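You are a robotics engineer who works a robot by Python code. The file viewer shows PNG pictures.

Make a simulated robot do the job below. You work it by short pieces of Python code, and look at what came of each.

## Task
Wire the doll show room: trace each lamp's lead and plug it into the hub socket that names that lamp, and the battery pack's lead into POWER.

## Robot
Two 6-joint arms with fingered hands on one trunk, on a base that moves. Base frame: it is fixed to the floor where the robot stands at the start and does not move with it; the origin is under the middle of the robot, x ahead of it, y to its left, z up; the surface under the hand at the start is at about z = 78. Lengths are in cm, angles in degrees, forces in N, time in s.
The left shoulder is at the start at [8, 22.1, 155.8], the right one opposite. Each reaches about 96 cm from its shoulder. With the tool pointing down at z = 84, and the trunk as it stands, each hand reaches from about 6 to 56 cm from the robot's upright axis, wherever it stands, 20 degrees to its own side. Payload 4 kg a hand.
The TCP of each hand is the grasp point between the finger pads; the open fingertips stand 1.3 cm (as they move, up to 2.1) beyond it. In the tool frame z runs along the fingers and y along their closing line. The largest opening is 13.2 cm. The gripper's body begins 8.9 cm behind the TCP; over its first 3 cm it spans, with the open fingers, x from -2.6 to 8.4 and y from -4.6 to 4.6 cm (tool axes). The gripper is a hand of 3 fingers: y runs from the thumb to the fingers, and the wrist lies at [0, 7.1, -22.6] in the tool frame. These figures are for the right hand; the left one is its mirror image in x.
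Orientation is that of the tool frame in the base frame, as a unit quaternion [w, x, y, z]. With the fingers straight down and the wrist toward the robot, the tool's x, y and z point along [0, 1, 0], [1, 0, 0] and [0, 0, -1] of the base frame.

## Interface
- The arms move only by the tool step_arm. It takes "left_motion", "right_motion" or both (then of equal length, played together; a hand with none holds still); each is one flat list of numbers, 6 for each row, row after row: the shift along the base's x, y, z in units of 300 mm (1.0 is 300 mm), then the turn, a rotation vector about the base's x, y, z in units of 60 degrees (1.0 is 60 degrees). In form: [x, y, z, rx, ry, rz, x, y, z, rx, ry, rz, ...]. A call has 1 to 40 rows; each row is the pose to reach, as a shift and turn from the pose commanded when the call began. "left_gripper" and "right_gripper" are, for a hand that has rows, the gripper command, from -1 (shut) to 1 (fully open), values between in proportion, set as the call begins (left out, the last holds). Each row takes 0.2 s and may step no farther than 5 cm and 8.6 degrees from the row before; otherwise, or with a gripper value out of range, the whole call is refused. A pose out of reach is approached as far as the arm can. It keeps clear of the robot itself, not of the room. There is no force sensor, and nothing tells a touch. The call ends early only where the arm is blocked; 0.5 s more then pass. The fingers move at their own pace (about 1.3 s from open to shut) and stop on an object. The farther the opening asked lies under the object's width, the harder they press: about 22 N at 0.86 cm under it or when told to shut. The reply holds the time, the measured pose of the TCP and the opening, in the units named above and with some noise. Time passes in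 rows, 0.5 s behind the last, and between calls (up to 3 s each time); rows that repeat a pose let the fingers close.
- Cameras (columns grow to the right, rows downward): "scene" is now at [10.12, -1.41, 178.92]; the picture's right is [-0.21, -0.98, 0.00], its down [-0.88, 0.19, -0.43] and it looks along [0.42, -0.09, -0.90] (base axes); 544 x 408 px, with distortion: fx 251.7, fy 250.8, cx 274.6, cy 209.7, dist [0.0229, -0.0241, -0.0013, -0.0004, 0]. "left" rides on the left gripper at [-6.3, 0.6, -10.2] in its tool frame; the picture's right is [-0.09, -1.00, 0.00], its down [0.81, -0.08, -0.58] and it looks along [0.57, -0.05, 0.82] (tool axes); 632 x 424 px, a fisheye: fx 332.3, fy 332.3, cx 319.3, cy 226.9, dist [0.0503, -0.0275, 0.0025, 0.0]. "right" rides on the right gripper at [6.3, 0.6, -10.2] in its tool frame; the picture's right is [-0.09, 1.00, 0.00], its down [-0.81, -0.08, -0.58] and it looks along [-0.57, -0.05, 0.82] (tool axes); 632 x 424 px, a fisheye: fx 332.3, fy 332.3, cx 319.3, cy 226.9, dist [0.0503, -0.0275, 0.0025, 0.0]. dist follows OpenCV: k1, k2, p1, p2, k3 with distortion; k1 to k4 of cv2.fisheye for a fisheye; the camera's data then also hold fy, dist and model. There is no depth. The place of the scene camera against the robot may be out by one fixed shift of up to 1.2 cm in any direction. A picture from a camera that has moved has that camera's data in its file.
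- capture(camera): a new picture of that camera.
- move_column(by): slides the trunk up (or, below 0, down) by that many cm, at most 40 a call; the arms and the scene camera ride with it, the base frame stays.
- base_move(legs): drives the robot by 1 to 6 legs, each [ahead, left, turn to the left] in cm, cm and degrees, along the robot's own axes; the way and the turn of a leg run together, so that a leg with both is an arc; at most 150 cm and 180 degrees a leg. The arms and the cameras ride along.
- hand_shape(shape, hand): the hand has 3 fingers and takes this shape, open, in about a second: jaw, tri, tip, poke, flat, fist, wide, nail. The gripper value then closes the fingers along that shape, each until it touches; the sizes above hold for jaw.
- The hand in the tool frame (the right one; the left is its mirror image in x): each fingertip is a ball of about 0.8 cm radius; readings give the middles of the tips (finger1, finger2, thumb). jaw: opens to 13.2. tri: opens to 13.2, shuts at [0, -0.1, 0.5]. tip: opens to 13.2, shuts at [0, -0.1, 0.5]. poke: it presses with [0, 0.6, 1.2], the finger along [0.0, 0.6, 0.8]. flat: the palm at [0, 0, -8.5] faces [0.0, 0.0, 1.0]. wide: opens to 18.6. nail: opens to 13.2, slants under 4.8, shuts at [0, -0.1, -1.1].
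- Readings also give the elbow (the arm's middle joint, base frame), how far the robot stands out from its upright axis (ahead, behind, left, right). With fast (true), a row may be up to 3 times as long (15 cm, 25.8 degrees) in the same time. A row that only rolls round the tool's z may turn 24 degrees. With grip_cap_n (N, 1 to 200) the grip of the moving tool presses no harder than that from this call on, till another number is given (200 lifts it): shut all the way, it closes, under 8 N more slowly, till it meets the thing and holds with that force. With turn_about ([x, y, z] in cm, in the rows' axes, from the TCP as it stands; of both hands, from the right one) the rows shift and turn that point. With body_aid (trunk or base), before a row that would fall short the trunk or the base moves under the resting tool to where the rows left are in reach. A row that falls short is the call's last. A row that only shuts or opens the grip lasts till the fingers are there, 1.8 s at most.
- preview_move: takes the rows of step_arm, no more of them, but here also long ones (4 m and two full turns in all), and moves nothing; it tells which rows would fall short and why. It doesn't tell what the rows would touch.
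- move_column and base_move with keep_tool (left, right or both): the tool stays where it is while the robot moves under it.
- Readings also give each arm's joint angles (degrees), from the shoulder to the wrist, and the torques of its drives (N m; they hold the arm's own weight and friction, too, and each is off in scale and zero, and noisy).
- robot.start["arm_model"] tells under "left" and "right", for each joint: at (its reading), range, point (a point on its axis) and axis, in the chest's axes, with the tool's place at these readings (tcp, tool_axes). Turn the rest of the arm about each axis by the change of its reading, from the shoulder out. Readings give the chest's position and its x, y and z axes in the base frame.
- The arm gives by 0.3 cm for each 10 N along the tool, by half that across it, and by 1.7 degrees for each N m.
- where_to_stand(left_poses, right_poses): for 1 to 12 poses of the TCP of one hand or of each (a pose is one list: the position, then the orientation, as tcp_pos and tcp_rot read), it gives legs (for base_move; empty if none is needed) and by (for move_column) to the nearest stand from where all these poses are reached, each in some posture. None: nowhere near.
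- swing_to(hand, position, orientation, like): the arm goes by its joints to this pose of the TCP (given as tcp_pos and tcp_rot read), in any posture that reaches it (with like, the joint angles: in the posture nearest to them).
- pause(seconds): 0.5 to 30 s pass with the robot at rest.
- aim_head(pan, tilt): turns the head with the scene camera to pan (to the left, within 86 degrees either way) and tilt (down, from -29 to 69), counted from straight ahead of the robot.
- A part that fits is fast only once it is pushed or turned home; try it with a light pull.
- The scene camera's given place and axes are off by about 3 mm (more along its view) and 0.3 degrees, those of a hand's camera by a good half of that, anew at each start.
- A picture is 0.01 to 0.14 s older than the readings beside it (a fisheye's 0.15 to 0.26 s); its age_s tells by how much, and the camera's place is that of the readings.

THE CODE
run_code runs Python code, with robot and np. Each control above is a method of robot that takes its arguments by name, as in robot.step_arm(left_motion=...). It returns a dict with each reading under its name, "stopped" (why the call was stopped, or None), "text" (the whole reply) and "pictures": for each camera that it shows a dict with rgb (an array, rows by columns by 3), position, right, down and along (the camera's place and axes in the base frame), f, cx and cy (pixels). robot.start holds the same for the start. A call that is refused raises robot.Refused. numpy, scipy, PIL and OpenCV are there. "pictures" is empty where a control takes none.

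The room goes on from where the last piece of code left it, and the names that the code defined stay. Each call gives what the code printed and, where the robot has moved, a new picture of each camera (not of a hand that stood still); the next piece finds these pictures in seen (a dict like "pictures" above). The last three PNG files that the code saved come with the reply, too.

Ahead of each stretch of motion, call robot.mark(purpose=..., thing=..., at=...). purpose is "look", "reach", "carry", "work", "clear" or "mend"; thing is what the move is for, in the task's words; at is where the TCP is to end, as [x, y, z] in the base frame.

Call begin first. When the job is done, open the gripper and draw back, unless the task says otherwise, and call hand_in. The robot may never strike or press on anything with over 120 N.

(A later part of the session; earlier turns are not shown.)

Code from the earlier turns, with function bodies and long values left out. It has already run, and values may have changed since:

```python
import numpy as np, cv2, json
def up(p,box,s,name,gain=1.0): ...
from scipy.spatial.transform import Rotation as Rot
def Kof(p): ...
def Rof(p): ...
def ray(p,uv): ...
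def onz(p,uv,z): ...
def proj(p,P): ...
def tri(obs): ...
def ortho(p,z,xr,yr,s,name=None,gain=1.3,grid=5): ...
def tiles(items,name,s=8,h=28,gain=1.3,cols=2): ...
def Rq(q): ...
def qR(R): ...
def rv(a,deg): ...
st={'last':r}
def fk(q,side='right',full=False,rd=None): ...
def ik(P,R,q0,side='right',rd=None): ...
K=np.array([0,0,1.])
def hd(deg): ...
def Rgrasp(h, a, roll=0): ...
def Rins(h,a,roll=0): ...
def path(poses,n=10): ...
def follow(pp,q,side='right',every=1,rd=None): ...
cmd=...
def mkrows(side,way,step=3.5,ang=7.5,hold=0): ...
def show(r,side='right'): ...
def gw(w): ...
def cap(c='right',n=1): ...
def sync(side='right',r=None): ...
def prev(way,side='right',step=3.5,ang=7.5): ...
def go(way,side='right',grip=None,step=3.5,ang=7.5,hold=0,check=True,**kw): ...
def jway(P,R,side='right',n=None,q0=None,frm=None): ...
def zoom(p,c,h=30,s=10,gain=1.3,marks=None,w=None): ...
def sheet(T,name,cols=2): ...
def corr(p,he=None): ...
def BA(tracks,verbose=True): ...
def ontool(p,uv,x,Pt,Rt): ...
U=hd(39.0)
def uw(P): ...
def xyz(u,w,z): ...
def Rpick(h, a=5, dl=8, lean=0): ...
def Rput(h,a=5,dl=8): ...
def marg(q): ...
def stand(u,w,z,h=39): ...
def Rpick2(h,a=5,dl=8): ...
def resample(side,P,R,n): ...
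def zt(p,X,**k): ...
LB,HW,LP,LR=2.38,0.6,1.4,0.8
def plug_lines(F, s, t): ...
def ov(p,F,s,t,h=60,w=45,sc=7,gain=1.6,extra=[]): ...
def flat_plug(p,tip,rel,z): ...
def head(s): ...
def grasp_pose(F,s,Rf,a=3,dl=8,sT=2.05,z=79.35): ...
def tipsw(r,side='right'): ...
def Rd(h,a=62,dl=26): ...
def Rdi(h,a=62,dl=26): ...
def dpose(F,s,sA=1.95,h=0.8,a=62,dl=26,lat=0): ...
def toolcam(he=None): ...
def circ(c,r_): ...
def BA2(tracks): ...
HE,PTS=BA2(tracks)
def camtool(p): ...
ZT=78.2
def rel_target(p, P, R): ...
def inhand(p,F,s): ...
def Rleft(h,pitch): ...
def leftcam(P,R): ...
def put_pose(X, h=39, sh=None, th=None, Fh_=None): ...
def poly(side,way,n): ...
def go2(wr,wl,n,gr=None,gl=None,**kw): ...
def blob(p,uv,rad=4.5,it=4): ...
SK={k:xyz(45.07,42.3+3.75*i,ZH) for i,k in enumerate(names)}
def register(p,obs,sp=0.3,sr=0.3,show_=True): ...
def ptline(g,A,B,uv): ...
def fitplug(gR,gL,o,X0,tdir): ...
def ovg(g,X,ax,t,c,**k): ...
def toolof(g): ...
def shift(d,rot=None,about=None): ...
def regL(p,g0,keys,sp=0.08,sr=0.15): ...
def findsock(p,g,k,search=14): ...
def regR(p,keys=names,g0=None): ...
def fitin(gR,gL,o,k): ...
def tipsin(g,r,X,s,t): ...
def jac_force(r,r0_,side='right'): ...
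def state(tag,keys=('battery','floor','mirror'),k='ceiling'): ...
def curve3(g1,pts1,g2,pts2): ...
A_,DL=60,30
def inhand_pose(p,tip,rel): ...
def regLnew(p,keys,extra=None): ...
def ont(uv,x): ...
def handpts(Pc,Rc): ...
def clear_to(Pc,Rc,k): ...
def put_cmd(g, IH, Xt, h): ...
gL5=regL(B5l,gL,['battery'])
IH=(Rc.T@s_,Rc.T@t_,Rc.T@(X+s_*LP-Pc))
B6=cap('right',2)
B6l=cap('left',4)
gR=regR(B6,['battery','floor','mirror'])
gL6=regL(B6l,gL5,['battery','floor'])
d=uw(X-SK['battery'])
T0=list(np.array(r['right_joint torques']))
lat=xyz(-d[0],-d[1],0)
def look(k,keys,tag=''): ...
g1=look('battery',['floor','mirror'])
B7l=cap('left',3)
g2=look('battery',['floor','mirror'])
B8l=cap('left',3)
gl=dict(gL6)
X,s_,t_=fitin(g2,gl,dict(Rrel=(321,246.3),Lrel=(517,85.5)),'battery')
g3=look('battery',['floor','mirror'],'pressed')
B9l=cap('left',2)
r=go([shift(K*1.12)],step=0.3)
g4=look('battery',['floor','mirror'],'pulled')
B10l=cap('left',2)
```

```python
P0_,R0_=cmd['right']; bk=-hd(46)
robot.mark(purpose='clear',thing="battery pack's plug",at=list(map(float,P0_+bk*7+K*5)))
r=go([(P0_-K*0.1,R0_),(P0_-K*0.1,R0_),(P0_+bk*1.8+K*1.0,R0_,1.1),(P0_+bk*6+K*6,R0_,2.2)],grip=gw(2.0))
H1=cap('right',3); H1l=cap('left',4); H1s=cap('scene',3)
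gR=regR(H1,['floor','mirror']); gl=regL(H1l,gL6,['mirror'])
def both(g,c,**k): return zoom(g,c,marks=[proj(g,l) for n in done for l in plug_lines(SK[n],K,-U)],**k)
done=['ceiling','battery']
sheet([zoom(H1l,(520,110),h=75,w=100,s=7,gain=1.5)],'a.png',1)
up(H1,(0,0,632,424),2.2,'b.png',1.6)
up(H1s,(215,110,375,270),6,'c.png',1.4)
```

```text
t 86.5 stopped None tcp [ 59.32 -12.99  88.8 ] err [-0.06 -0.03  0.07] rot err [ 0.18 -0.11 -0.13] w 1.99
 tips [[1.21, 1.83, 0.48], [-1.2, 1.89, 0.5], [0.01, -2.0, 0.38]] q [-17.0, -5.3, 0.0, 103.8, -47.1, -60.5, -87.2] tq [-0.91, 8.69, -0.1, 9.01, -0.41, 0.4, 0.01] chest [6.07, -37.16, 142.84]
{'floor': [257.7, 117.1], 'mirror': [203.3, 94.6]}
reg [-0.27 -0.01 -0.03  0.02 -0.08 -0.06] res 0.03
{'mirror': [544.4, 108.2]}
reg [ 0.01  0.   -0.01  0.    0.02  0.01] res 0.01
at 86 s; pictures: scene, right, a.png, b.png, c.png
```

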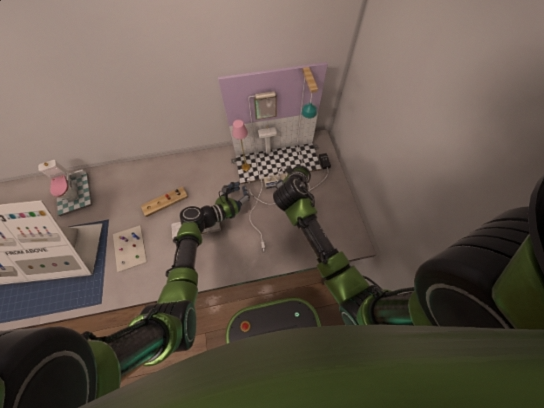

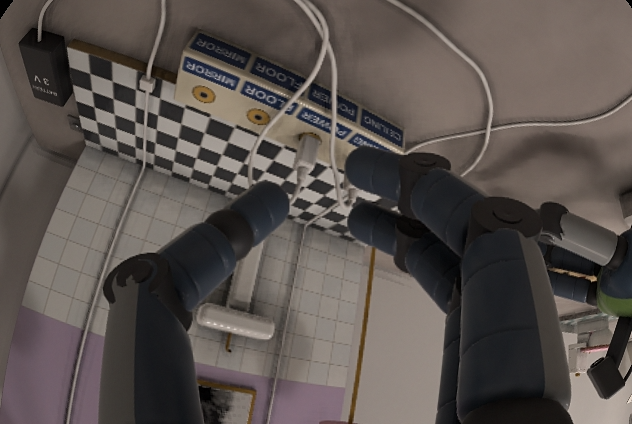

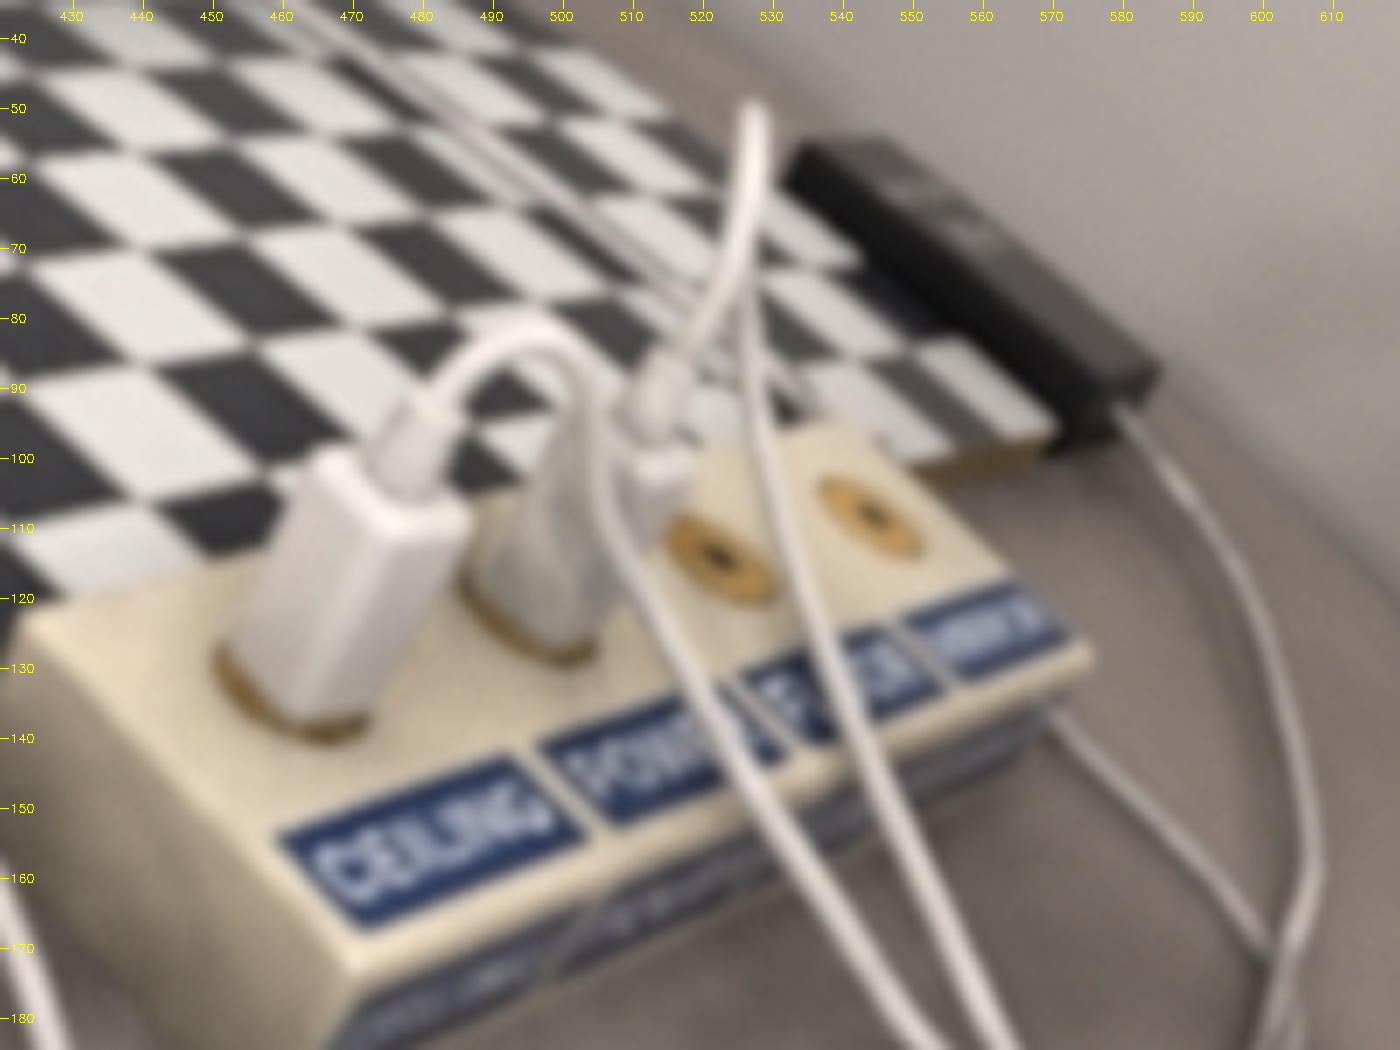

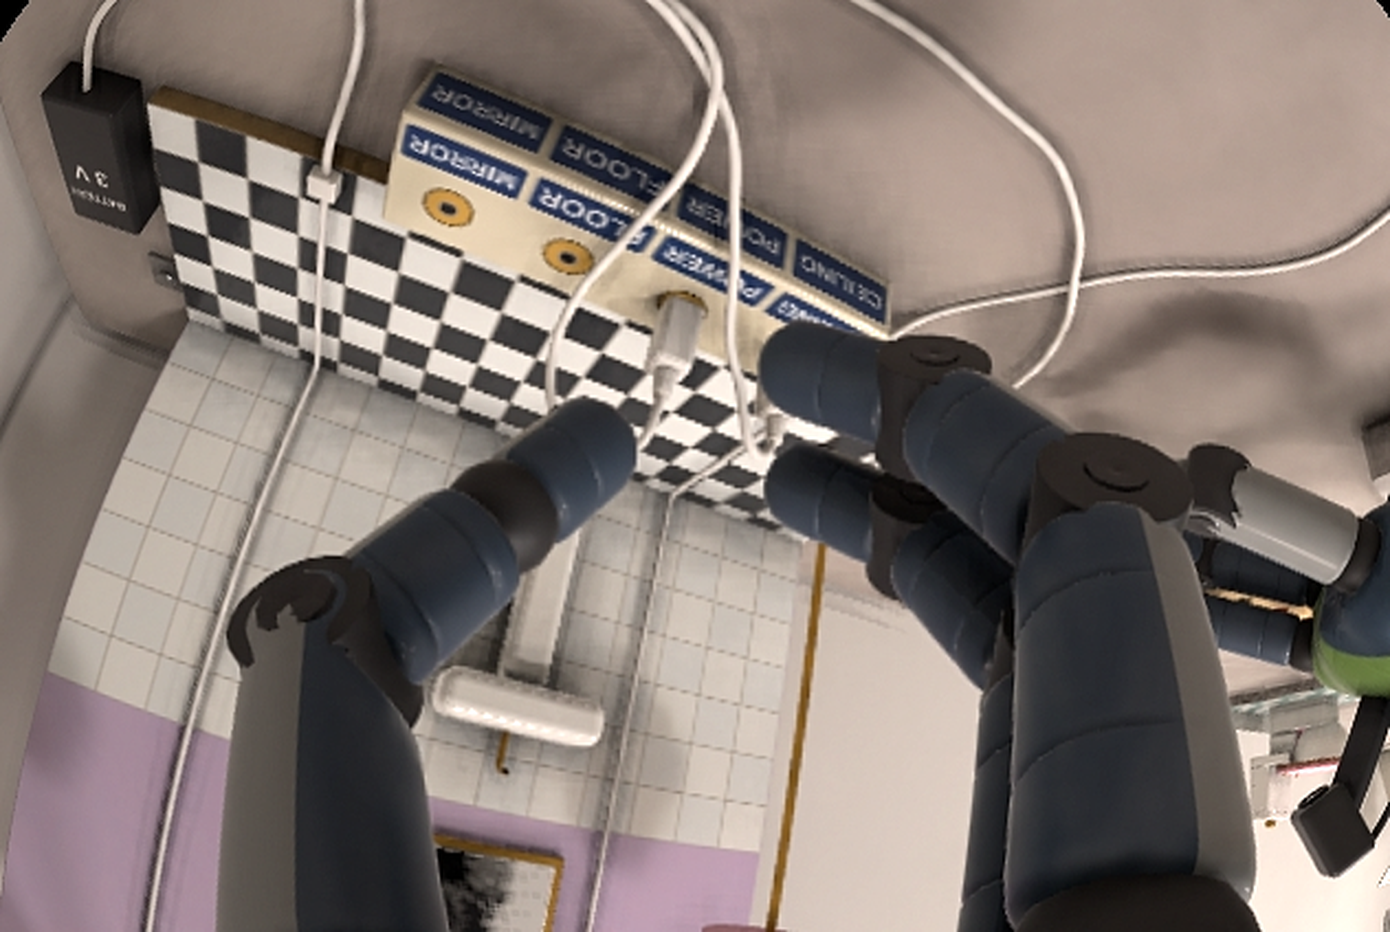

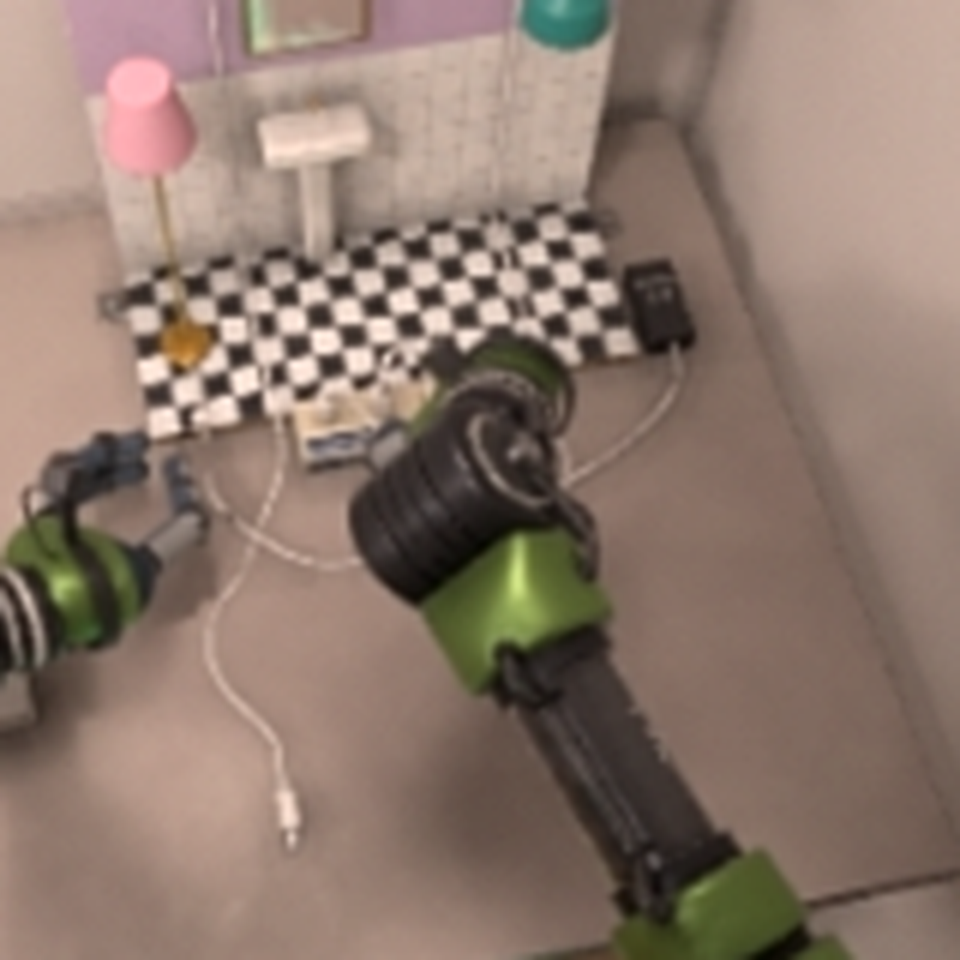

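```python
arc=curve3(gR,[(293,200),(250,180),(251,155),(262,133),(285,110),(305,88),(322,55)],gl,[(527.5,50),(526.5,62),(526.5,78),(529,97),(534,117),(541,138),(551,161),(562,183)])
s3=PTS['p3rel']-PTS['p3tip']; s3[2]=0; s3/=np.linalg.norm(s3); F3=PTS['p3tip']+s3*LP; F3[2]=ZT+0.58
Pp,Rp=dpose(F3,s3,h=3.0,a=A_,dl=DL); Pg_,Rg_=dpose(F3,s3,h=0.75,a=A_,dl=DL)
q,e=ik(Pg_,Rg_,[-7,35,0,23,-24,-105,-115]); print(q.round(),e,uw(fk(q,full=True)[2][5]))
if prev([(Pp,Rp),(Pg_,Rg_)]):
    robot.mark(purpose='reach',thing="floor lamp's plug",at=list(map(float,Pg_)))
    r=go([(Pp,Rp)])
    F0=cap('right',3)
    sheet([ov(F0,F3,s3,K,h=70,w=90,sc=7,gain=2.0)],'a.png',1)
```

```text
(293, 200) [526.  67.] [45.1 46.2 85.2]
(250, 180) [526.  66.] [46.3 48.9 84.3]
(251, 155) [527.  84.] [45.8 49.3 82.9]
(262, 133) [531. 105.] [44.7 49.3 81.9]
(285, 110) [539. 131.] [42.9 48.7 81. ]
(305, 88) [548. 155.] [41.2 48.3 80.4]
(322, 55) [561. 181.] [39.2 48.4 79.6]
[  -6.   31.    0.   32.  -26. -105. -122.] 2.3146033402654393e-14 [40.15 48.89 93.99]
14 every row is in reach
right fingertips at the last pose, as now bent (base frame): [[48.4, -27.3, 81.1], [48.6, -25.7, 79.3], [51.1, -28.7, 78.6]]
t 89.6 stopped None tcp [ 50.2  -27.44  81.83] err [ 0.13 -0.16 -0.07] rot err [-0.25  0.16 -0.3 ] w 1.99
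 tips [[1.21, 1.83, 0.48], [-1.2, 1.89, 0.5], [0.01, -2.0, 0.38]] q [-6.0, 25.9, 0.0, 45.5, -27.0, -112.3, -125.7] tq [-0.86, 15.83, -0.23, 7.08, -0.24, -0.78, -0.17] chest [6.22, -37.12, 142.79]
at 90 s; pictures: scene, right, a.png
```

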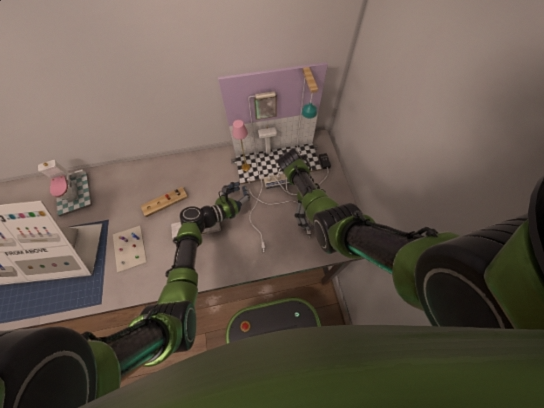

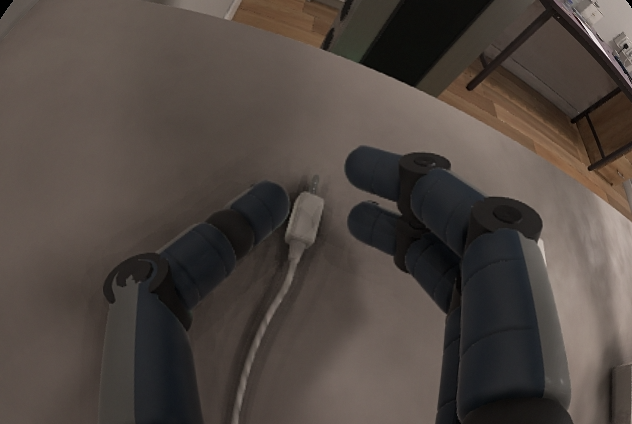

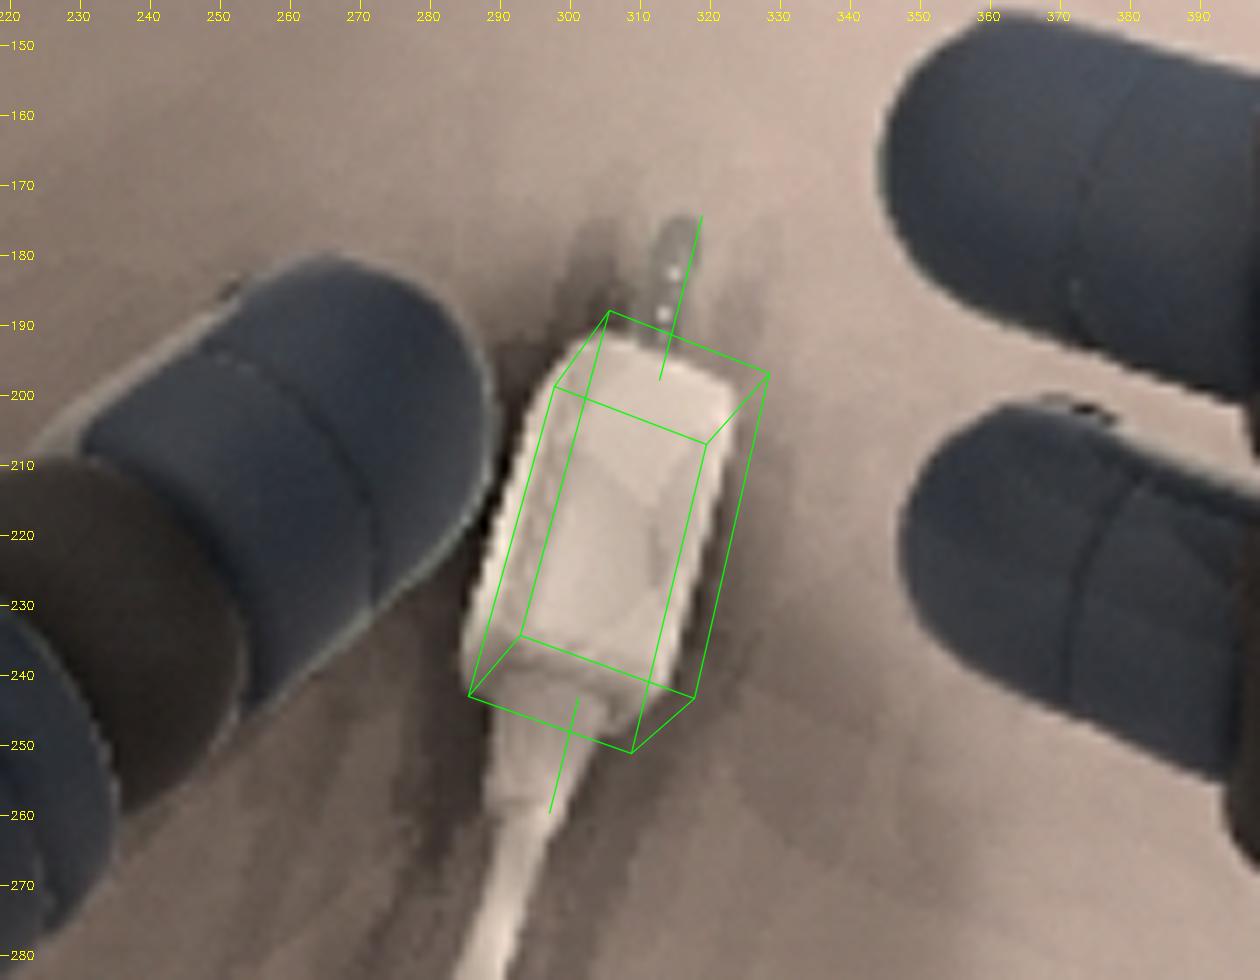

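```python
F3,s3=flat_plug(F0,(316,174),(293.3,260),ZT+0.58); inhand(F0,F3,s3)
Pt_,Rt_=dpose(F3,s3,sA=2.03,h=1.1,a=A_,dl=DL,lat=-0.05)
Pq,Rq_=rel_target(F0,Pt_,Rt_)
r=go([(Pq+[0,0,1.0],Rq_,1.2),(Pq,Rq_,0.5)])
F1=cap('right',3)
sheet([ov(F1,F3,s3,K,h=70,w=90,sc=7,gain=2.2)],'a.png',1)
```

```text
len 4.59 F [ 48.3  -28.24  78.78] heading 31.5
pinch at s 1.97 lat -0.03 h 2.95
t 90.5 stopped None tcp [ 50.27 -27.17  80.07] err [0.14 0.09 0.02] rot err [-0.24 -0.18  0.05] w 1.99
 tips [[1.21, 1.83, 0.48], [-1.2, 1.89, 0.5], [0.01, -1.92, 0.47]] q [-6.2, 28.5, 0.0, 37.9, -26.4, -107.5, -123.3] tq [-0.67, 16.04, -0.27, 6.51, -0.26, -0.31, -0.07] chest [6.17, -37.11, 142.93]
at 91 s; pictures: scene, right, a.png
```

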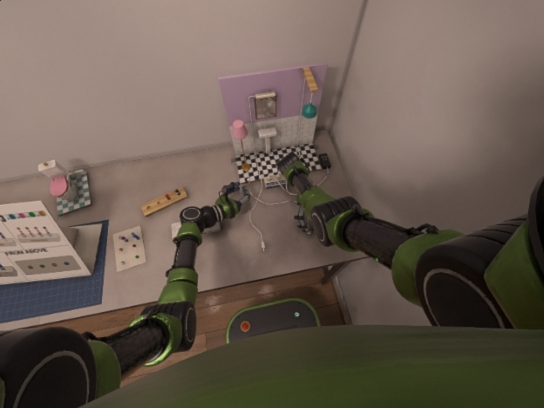

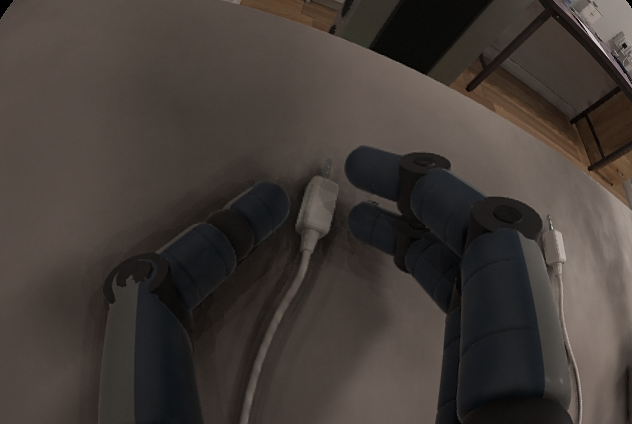

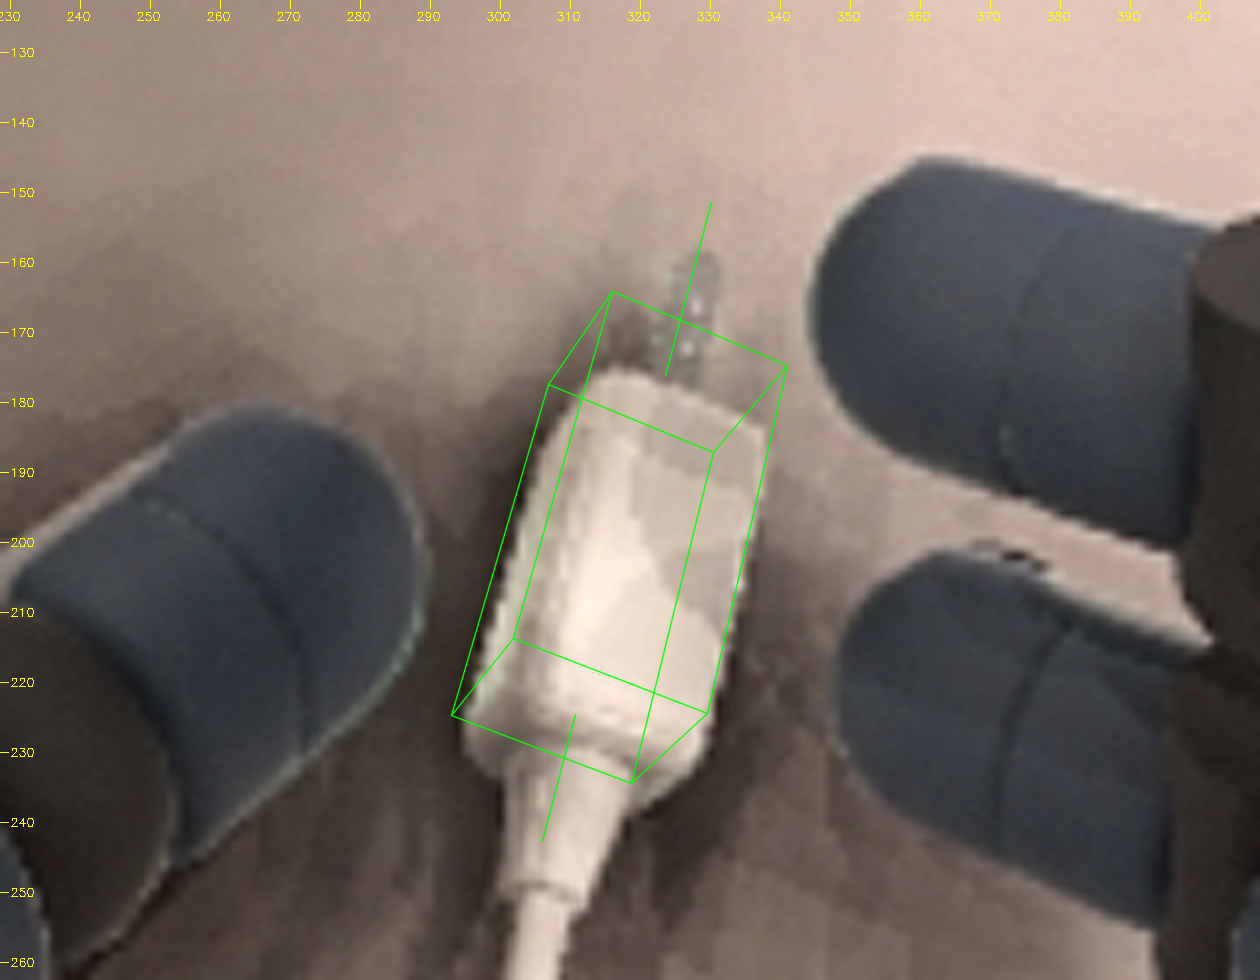

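```python
F3,s3=flat_plug(F1,(329,158),(306,251.5),ZT+0.58); inhand(F1,F3,s3)
Pt_,Rt_=dpose(F3,s3,sA=1.88,h=0.72,a=A_,dl=DL,lat=-0.05)
Pq,Rq_=rel_target(F1,Pt_,Rt_); print(uw(Pq-cmd['right'][0]))
r=go([(Pq,cmd['right'][1],0.25)],grip=-1,hold=4,grip_cap_n=12)
F2p=cap('right',1); F2b=cap('right',1)
Pc,Rc=camtool(F2b); print((np.array(r['right_fingertips'])@Rc.T+Pc))
sheet([zoom(c,(320,200),h=70,w=75,s=5,gain=2.2) for c in(F2p,F2b)],'a.png',2)
```

```text
len 4.55 F [ 48.58 -28.01  78.78] heading 32.3
pinch at s 1.78 lat -0.04 h 1.20
[ 0.1   0.03 -0.48]
t 92.2 stopped None tcp [ 50.32 -27.32  79.63] err [ 0.09 -0.1   0.06] rot err [-0.1  -0.12  0.08] w 0.42
 tips [[1.19, 0.24, 0.32], [-1.18, 1.35, 0.61], [0.01, -0.95, 0.29]] q [-6.1, 29.6, 0.0, 35.2, -26.2, -105.9, -122.6] tq [-0.7, 16.11, 0.34, 6.49, -0.29, -0.57, -0.03] chest [6.17, -37.1, 142.93]
[[ 49.88 -28.05  80.39]
 [ 49.17 -25.96  78.95]
 [ 50.83 -27.98  79.01]]
at 92 s; pictures: scene, right, a.png
```

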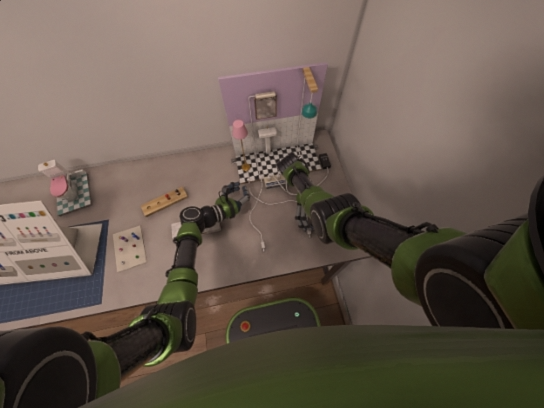

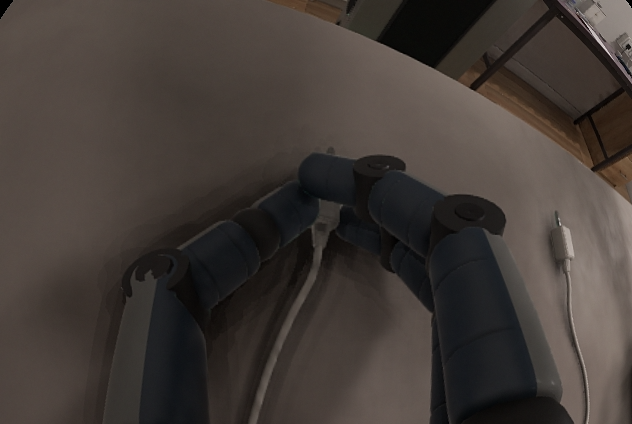

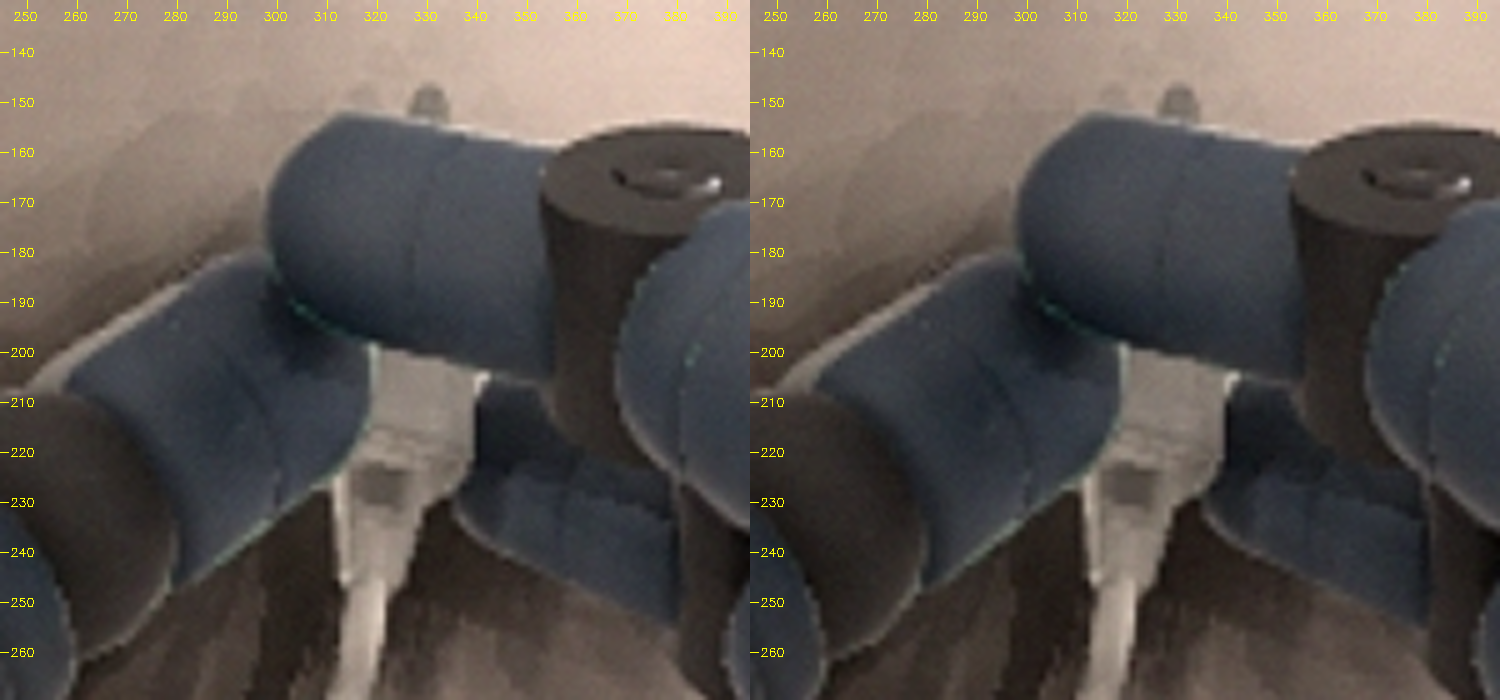

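```python
IH=inhand_pose(F2b,(330.8,146.3),(318.3,246))
P0_,R0_=cmd['right']
Pa,Ra=put_pose(xyz(35,55,84.5),44,*IH); Pb,Rb=put_pose(SK['floor']+xyz(-0.5,3.6,2.6),46,*IH); Pc_,Rc_=put_pose(SK['floor']+xyz(0.2,2.4,1.1),46,*IH)
robot.mark(purpose='carry',thing="floor lamp's plug",at=list(map(float,put_pose(SK['floor']-K*LP,46,*IH)[0])))
Rmid=Rot.from_rotvec(Rot.from_matrix(Ra@R0_.T).as_rotvec()*0.12).as_matrix()@R0_
r=go([(P0_+K*1.2,R0_,0.6),(P0_+K*3.2+U*0.8,Rmid,1.2),(Pa,Ra,2.5),(Pb,Rb,2.2),(Pc_,Rc_,1.0)])
F4=cap('right',2); F4l=cap('left',4); F4s=cap('scene',2)
up(F4,(100,0,500,330),3,'a.png',1.7)
sheet([zoom(F4l,(530,110),h=100,w=100,s=6,gain=1.5)],'b.png',1)
```

```text
len 4.62 F [ 48.53 -28.16  78.78] heading 37.9
(array([-0.49, -0.16, -0.86]), array([ 0.75,  0.43, -0.5 ]), array([0.2 , 0.38, 2.17]))
t 97.3 stopped None tcp [ 67.8  -13.13  84.93] err [-0.01 -0.18 -0.09] rot err [-0.18  0.09 -0.17] w 0.48
 tips [[1.15, 0.46, 0.39], [-1.2, 1.26, 0.57], [0.0, -0.97, 0.25]] q [-6.1, 3.8, 0.0, 88.8, -40.5, -50.2, -93.0] tq [-0.94, 11.18, 0.12, 8.9, -0.39, 0.47, 0.04] chest [6.16, -37.11, 142.93]
at 97 s; pictures: scene, right, a.png, b.png
```

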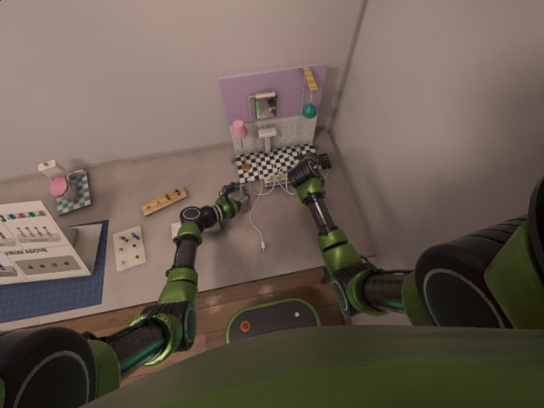

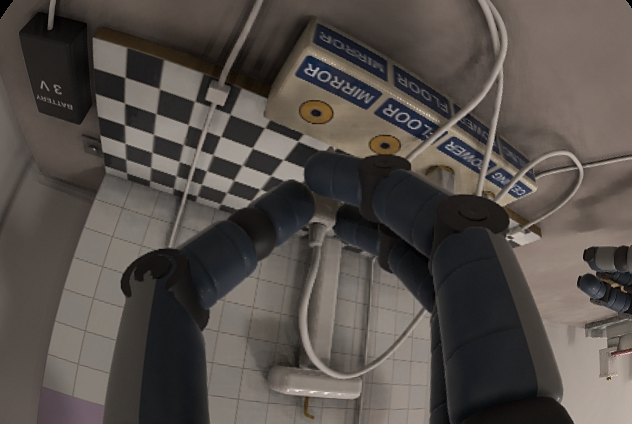

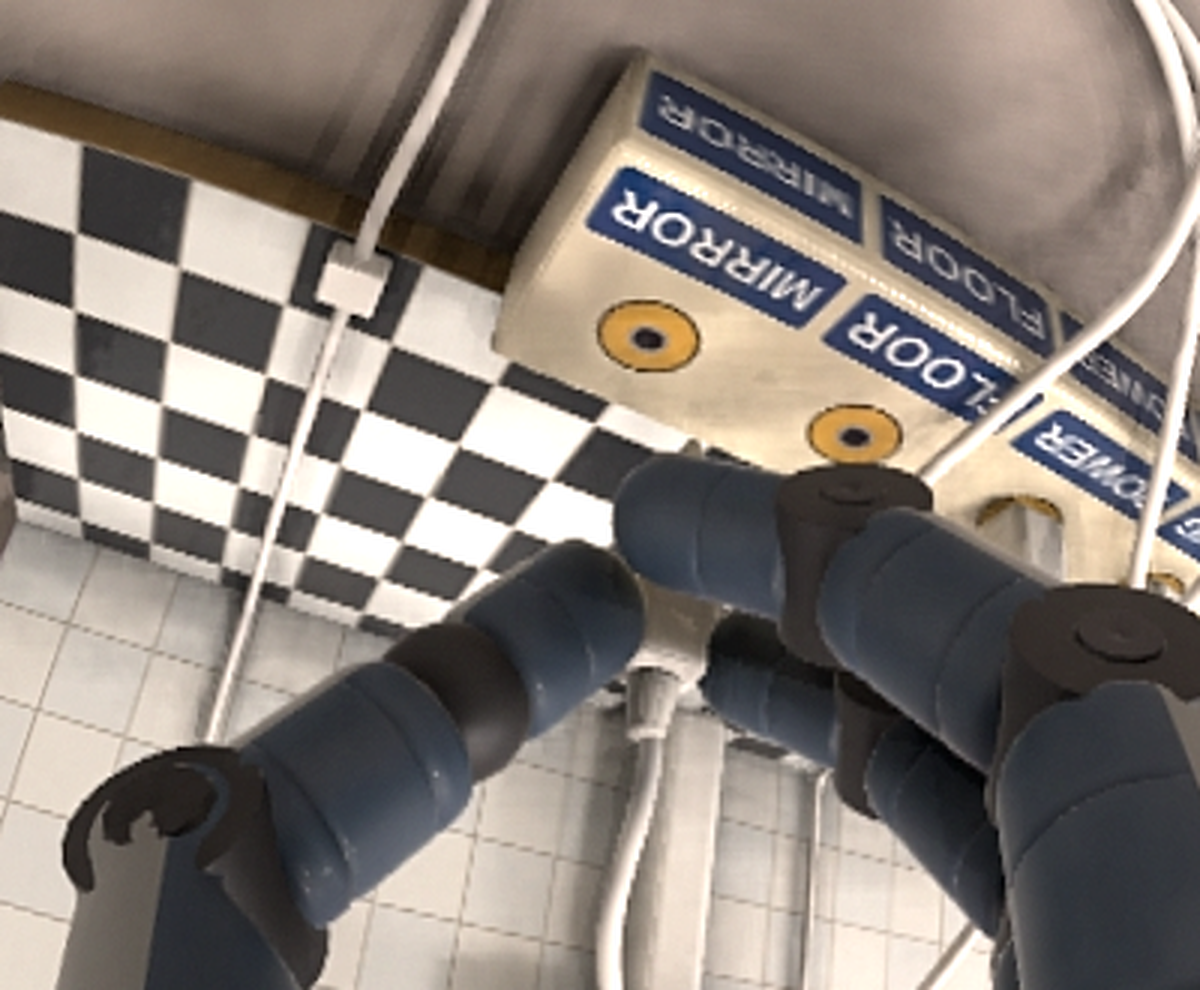

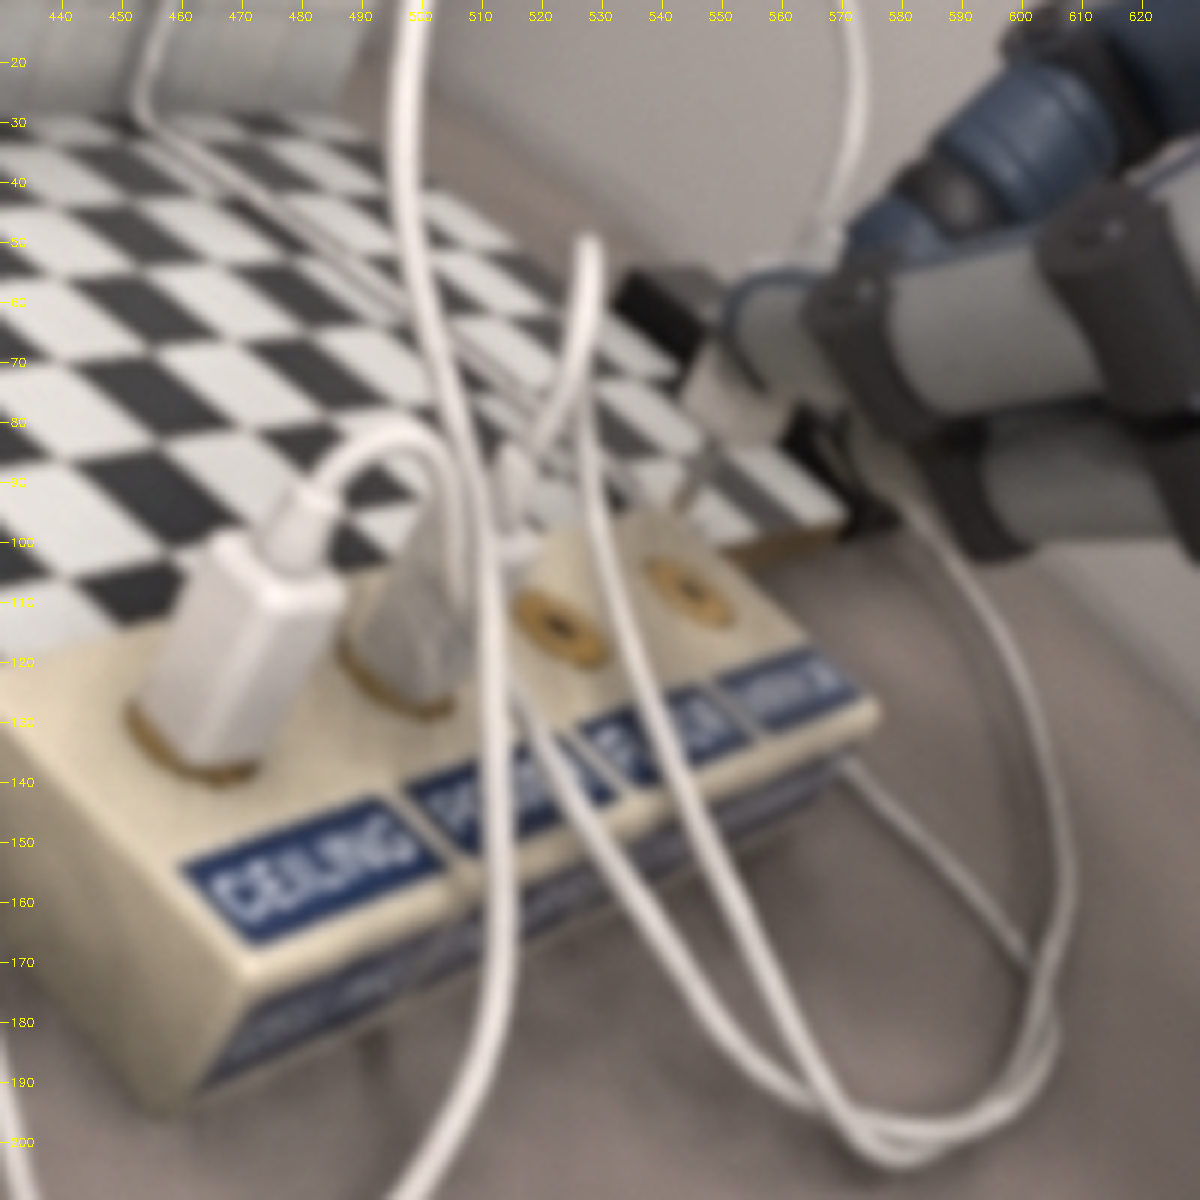

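```python
gR=regR(F4,['floor','mirror']); gl=regL(F4l,gL6,['floor','mirror'])
X,s_,t_=fitplug(gR,gl,dict(Rrel=(315.3,244.7),Rtip=(331,146.5),Ltip=(542.7,95),Lpin=(548,85),Lrel=(567.5,47.5)),SK['floor']+xyz(0.2,2.4,1.1),-hd(46))
print('tip - socket',uw(X-SK['floor'])); Pc,Rc=toolof(gR); IH=(Rc.T@s_,Rc.T@t_,Rc.T@(X+s_*LP-Pc)); tipsin(gR,r,X,s_,t_)
P_,R_=put_pose(SK['floor']+xyz(0.2,-1.1,0.7),46,*IH); print(clear_to(P_,R_,'battery'))
r=go([put_cmd(gR,IH,SK['floor']+xyz(0.25,1.2,0.7),46),put_cmd(gR,IH,SK['floor']+xyz(0.2,-1.1,0.7),46),put_cmd(gR,IH,SK['floor']+xyz(0,0,0.6),46)],step=0.6)
F5=cap('right',2); F5l=cap('left',4)
sheet([zoom(F5,(340,170),h=90,w=90,s=5,gain=1.8),zoom(F5l,(528,105),h=37,w=37,s=12,gain=1.6)[:900,:900] if False else cv2.resize(zoom(F5l,(528,105),h=30,w=30,s=15,gain=1.6),(900,900))],'a.png',2)
```

```text
{'floor': [384.6, 145.3], 'mirror': [315.7, 112.7]}
reg [-0.24  0.08 -0.15 -0.02 -0.06  0.02] res 0.04
{'floor': [522.7, 114.0], 'mirror': [544.8, 107.9]}
reg [ 0.01  0.    0.01 -0.02 -0.02  0.01] res 0.13
tip [45.42 52.46 81.71] lean top to +u,+w deg [2.  0.6] sd [0.03 0.03 0.03] [0.9  0.64] res [-0.1  0.6 -0.5  0.8 -0.5  1.3  0.5 -0.5  1.3  0.1  0.3]
tip - socket [0.35 2.66 1.21]
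tips B,A,T (s,t,lat) [[1.1, 1.85, 0.51], [1.98, 0.36, -1.28], [2.06, 0.48, 1.26]] B above hub 2.96
{'A': 0.59, 'B': 2.29, 'T': 2.71}
t 99.4 stopped None tcp [ 65.64 -11.28  84.24] err [-0.1  -0.13 -0.15] rot err [ 0.01  0.19 -0.16] w 0.48
 tips [[1.15, 0.46, 0.39], [-1.2, 1.26, 0.57], [0.0, -0.97, 0.25]] q [-10.2, 2.8, 0.0, 87.9, -46.1, -50.3, -85.7] tq [-0.38, 10.44, -0.44, 9.74, -0.4, 0.51, 0.01] chest [6.14, -37.16, 142.93]
at 99 s; pictures: scene, right, a.png
```

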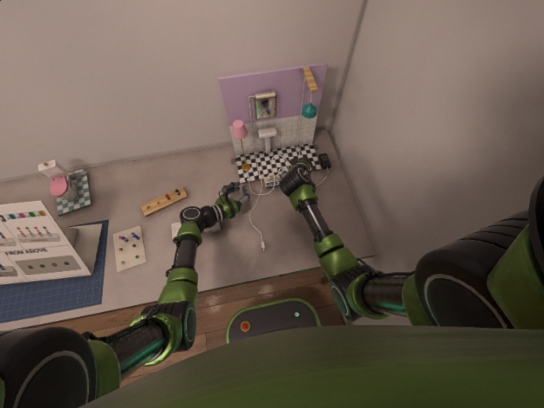

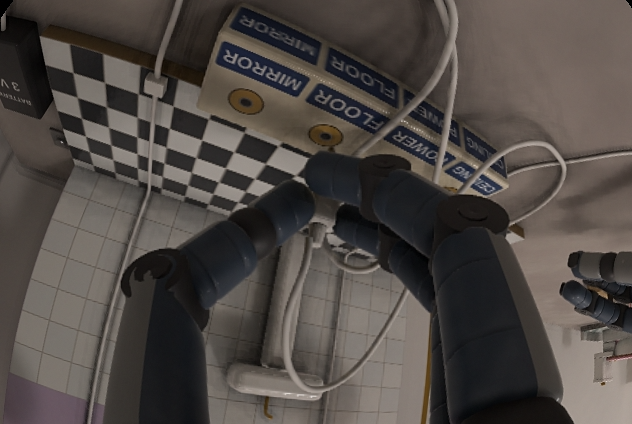

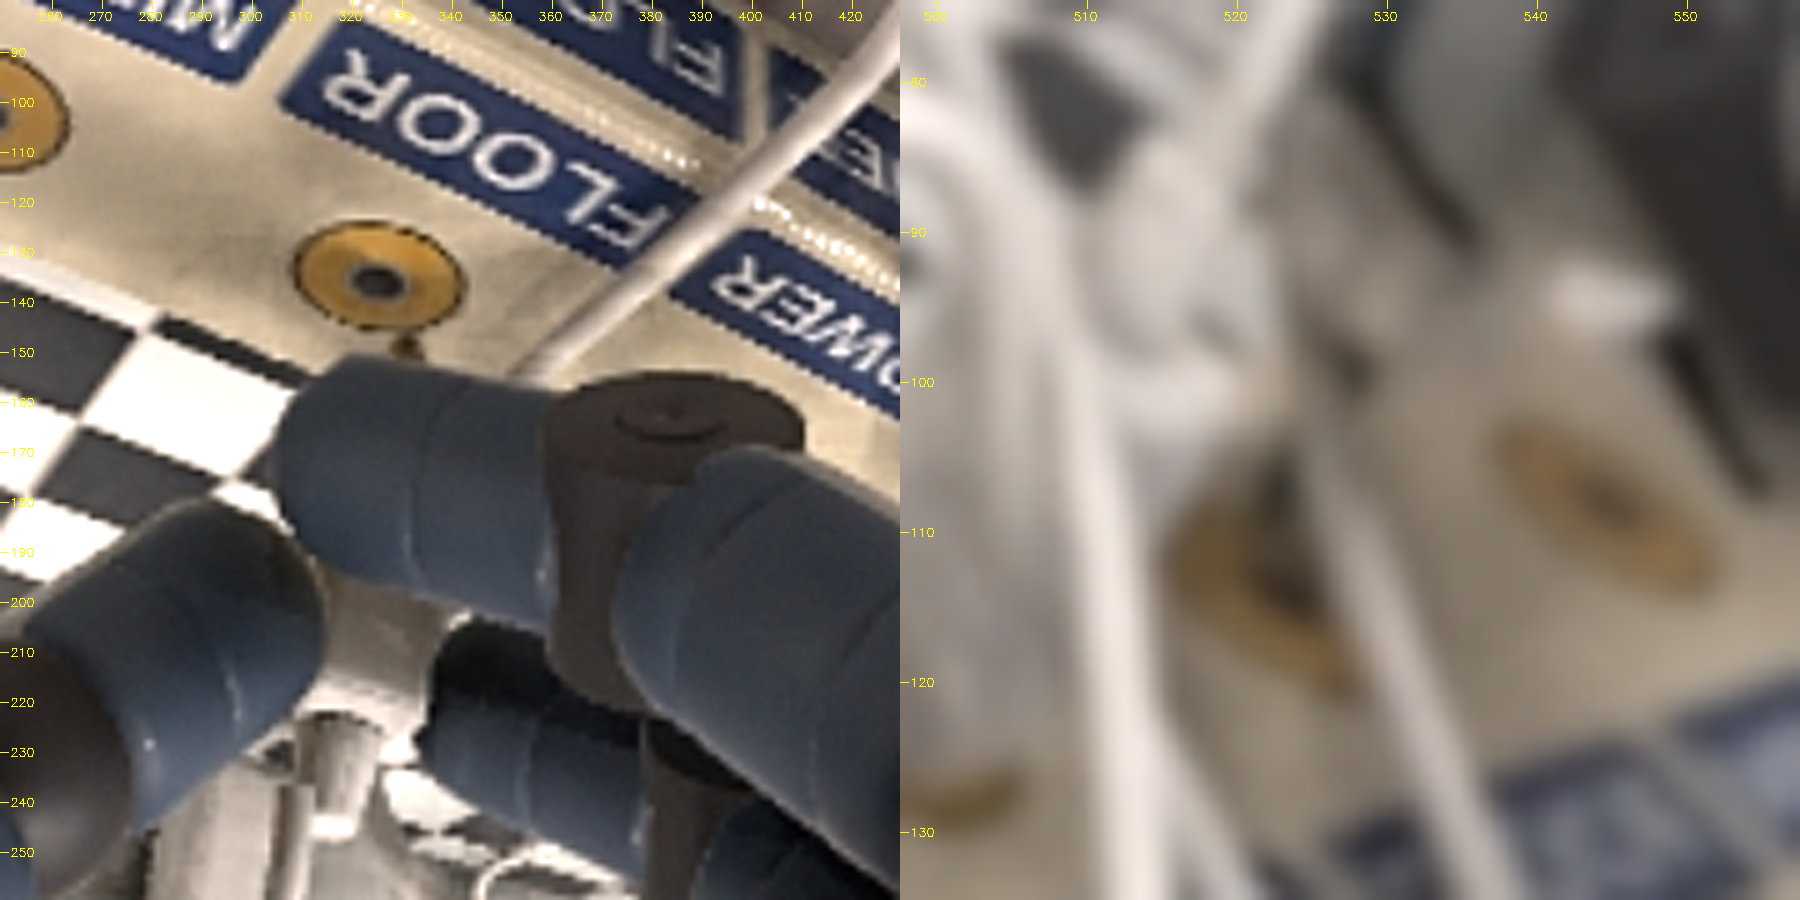

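```python
gR=regR(F5,['floor','mirror']); gl5=regL(F5l,gl,['mirror'])
arc=curve3(gR,[(353,155),(365,145),(380,133),(400,116),(420,97)],gl5,[(523,86),(524,100),(527,110),(532,122),(537,135),(545,152)])
X,s_,t_=fitplug(gR,gl5,dict(Rrel=(315.3,244.7),Rtip=(331,146.5),Ltip=(522.3,109),Lpin=(527.5,99)),SK['floor']+K*.5,-hd(46))
print('tip - socket',uw(X-SK['floor'])); Pc,Rc=toolof(gR); print('by the earlier in-hand pose',uw(Pc+Rc@(IH[2]-IH[0]*LP)-SK['floor']))
sheet([zoom(F5l,(525,85),h=60,w=50,s=8,gain=1.6),zoom(F5,(350,220),h=120,w=100,s=4,gain=1.6)],'a.png',2)
```

```text
{'floor': [325.4, 136.0], 'mirror': [245.3, 102.1]}
reg [-0.01  0.02  0.27 -0.03 -0.01  0.01] res 0.04
{'mirror': [544.7, 108.0]}
reg [-0.   -0.   -0.    0.01 -0.   -0.01] res 0.0
(353, 155) [528. 113.] [44.3 48.7 81.5]
(365, 145) [532. 121.] [43.7 48.6 81.2]
(380, 133) [535. 131.] [43.  48.4 81. ]
(400, 116) [542. 145.] [42.  48.2 80.6]
tip [45.18 49.43 80.88] lean top to +u,+w deg [ 0.5 -0.1] sd [0.03 0.03 0.03] [1.26 0.76] res [-0.1  0.5 -0.9  1.  -1.1  1.9  0.9  0.  -0.1]
tip - socket [ 0.11 -0.37  0.38]
by the earlier in-hand pose [ 0.03 -0.34  0.44]
at 99 s; pictures: a.png
```

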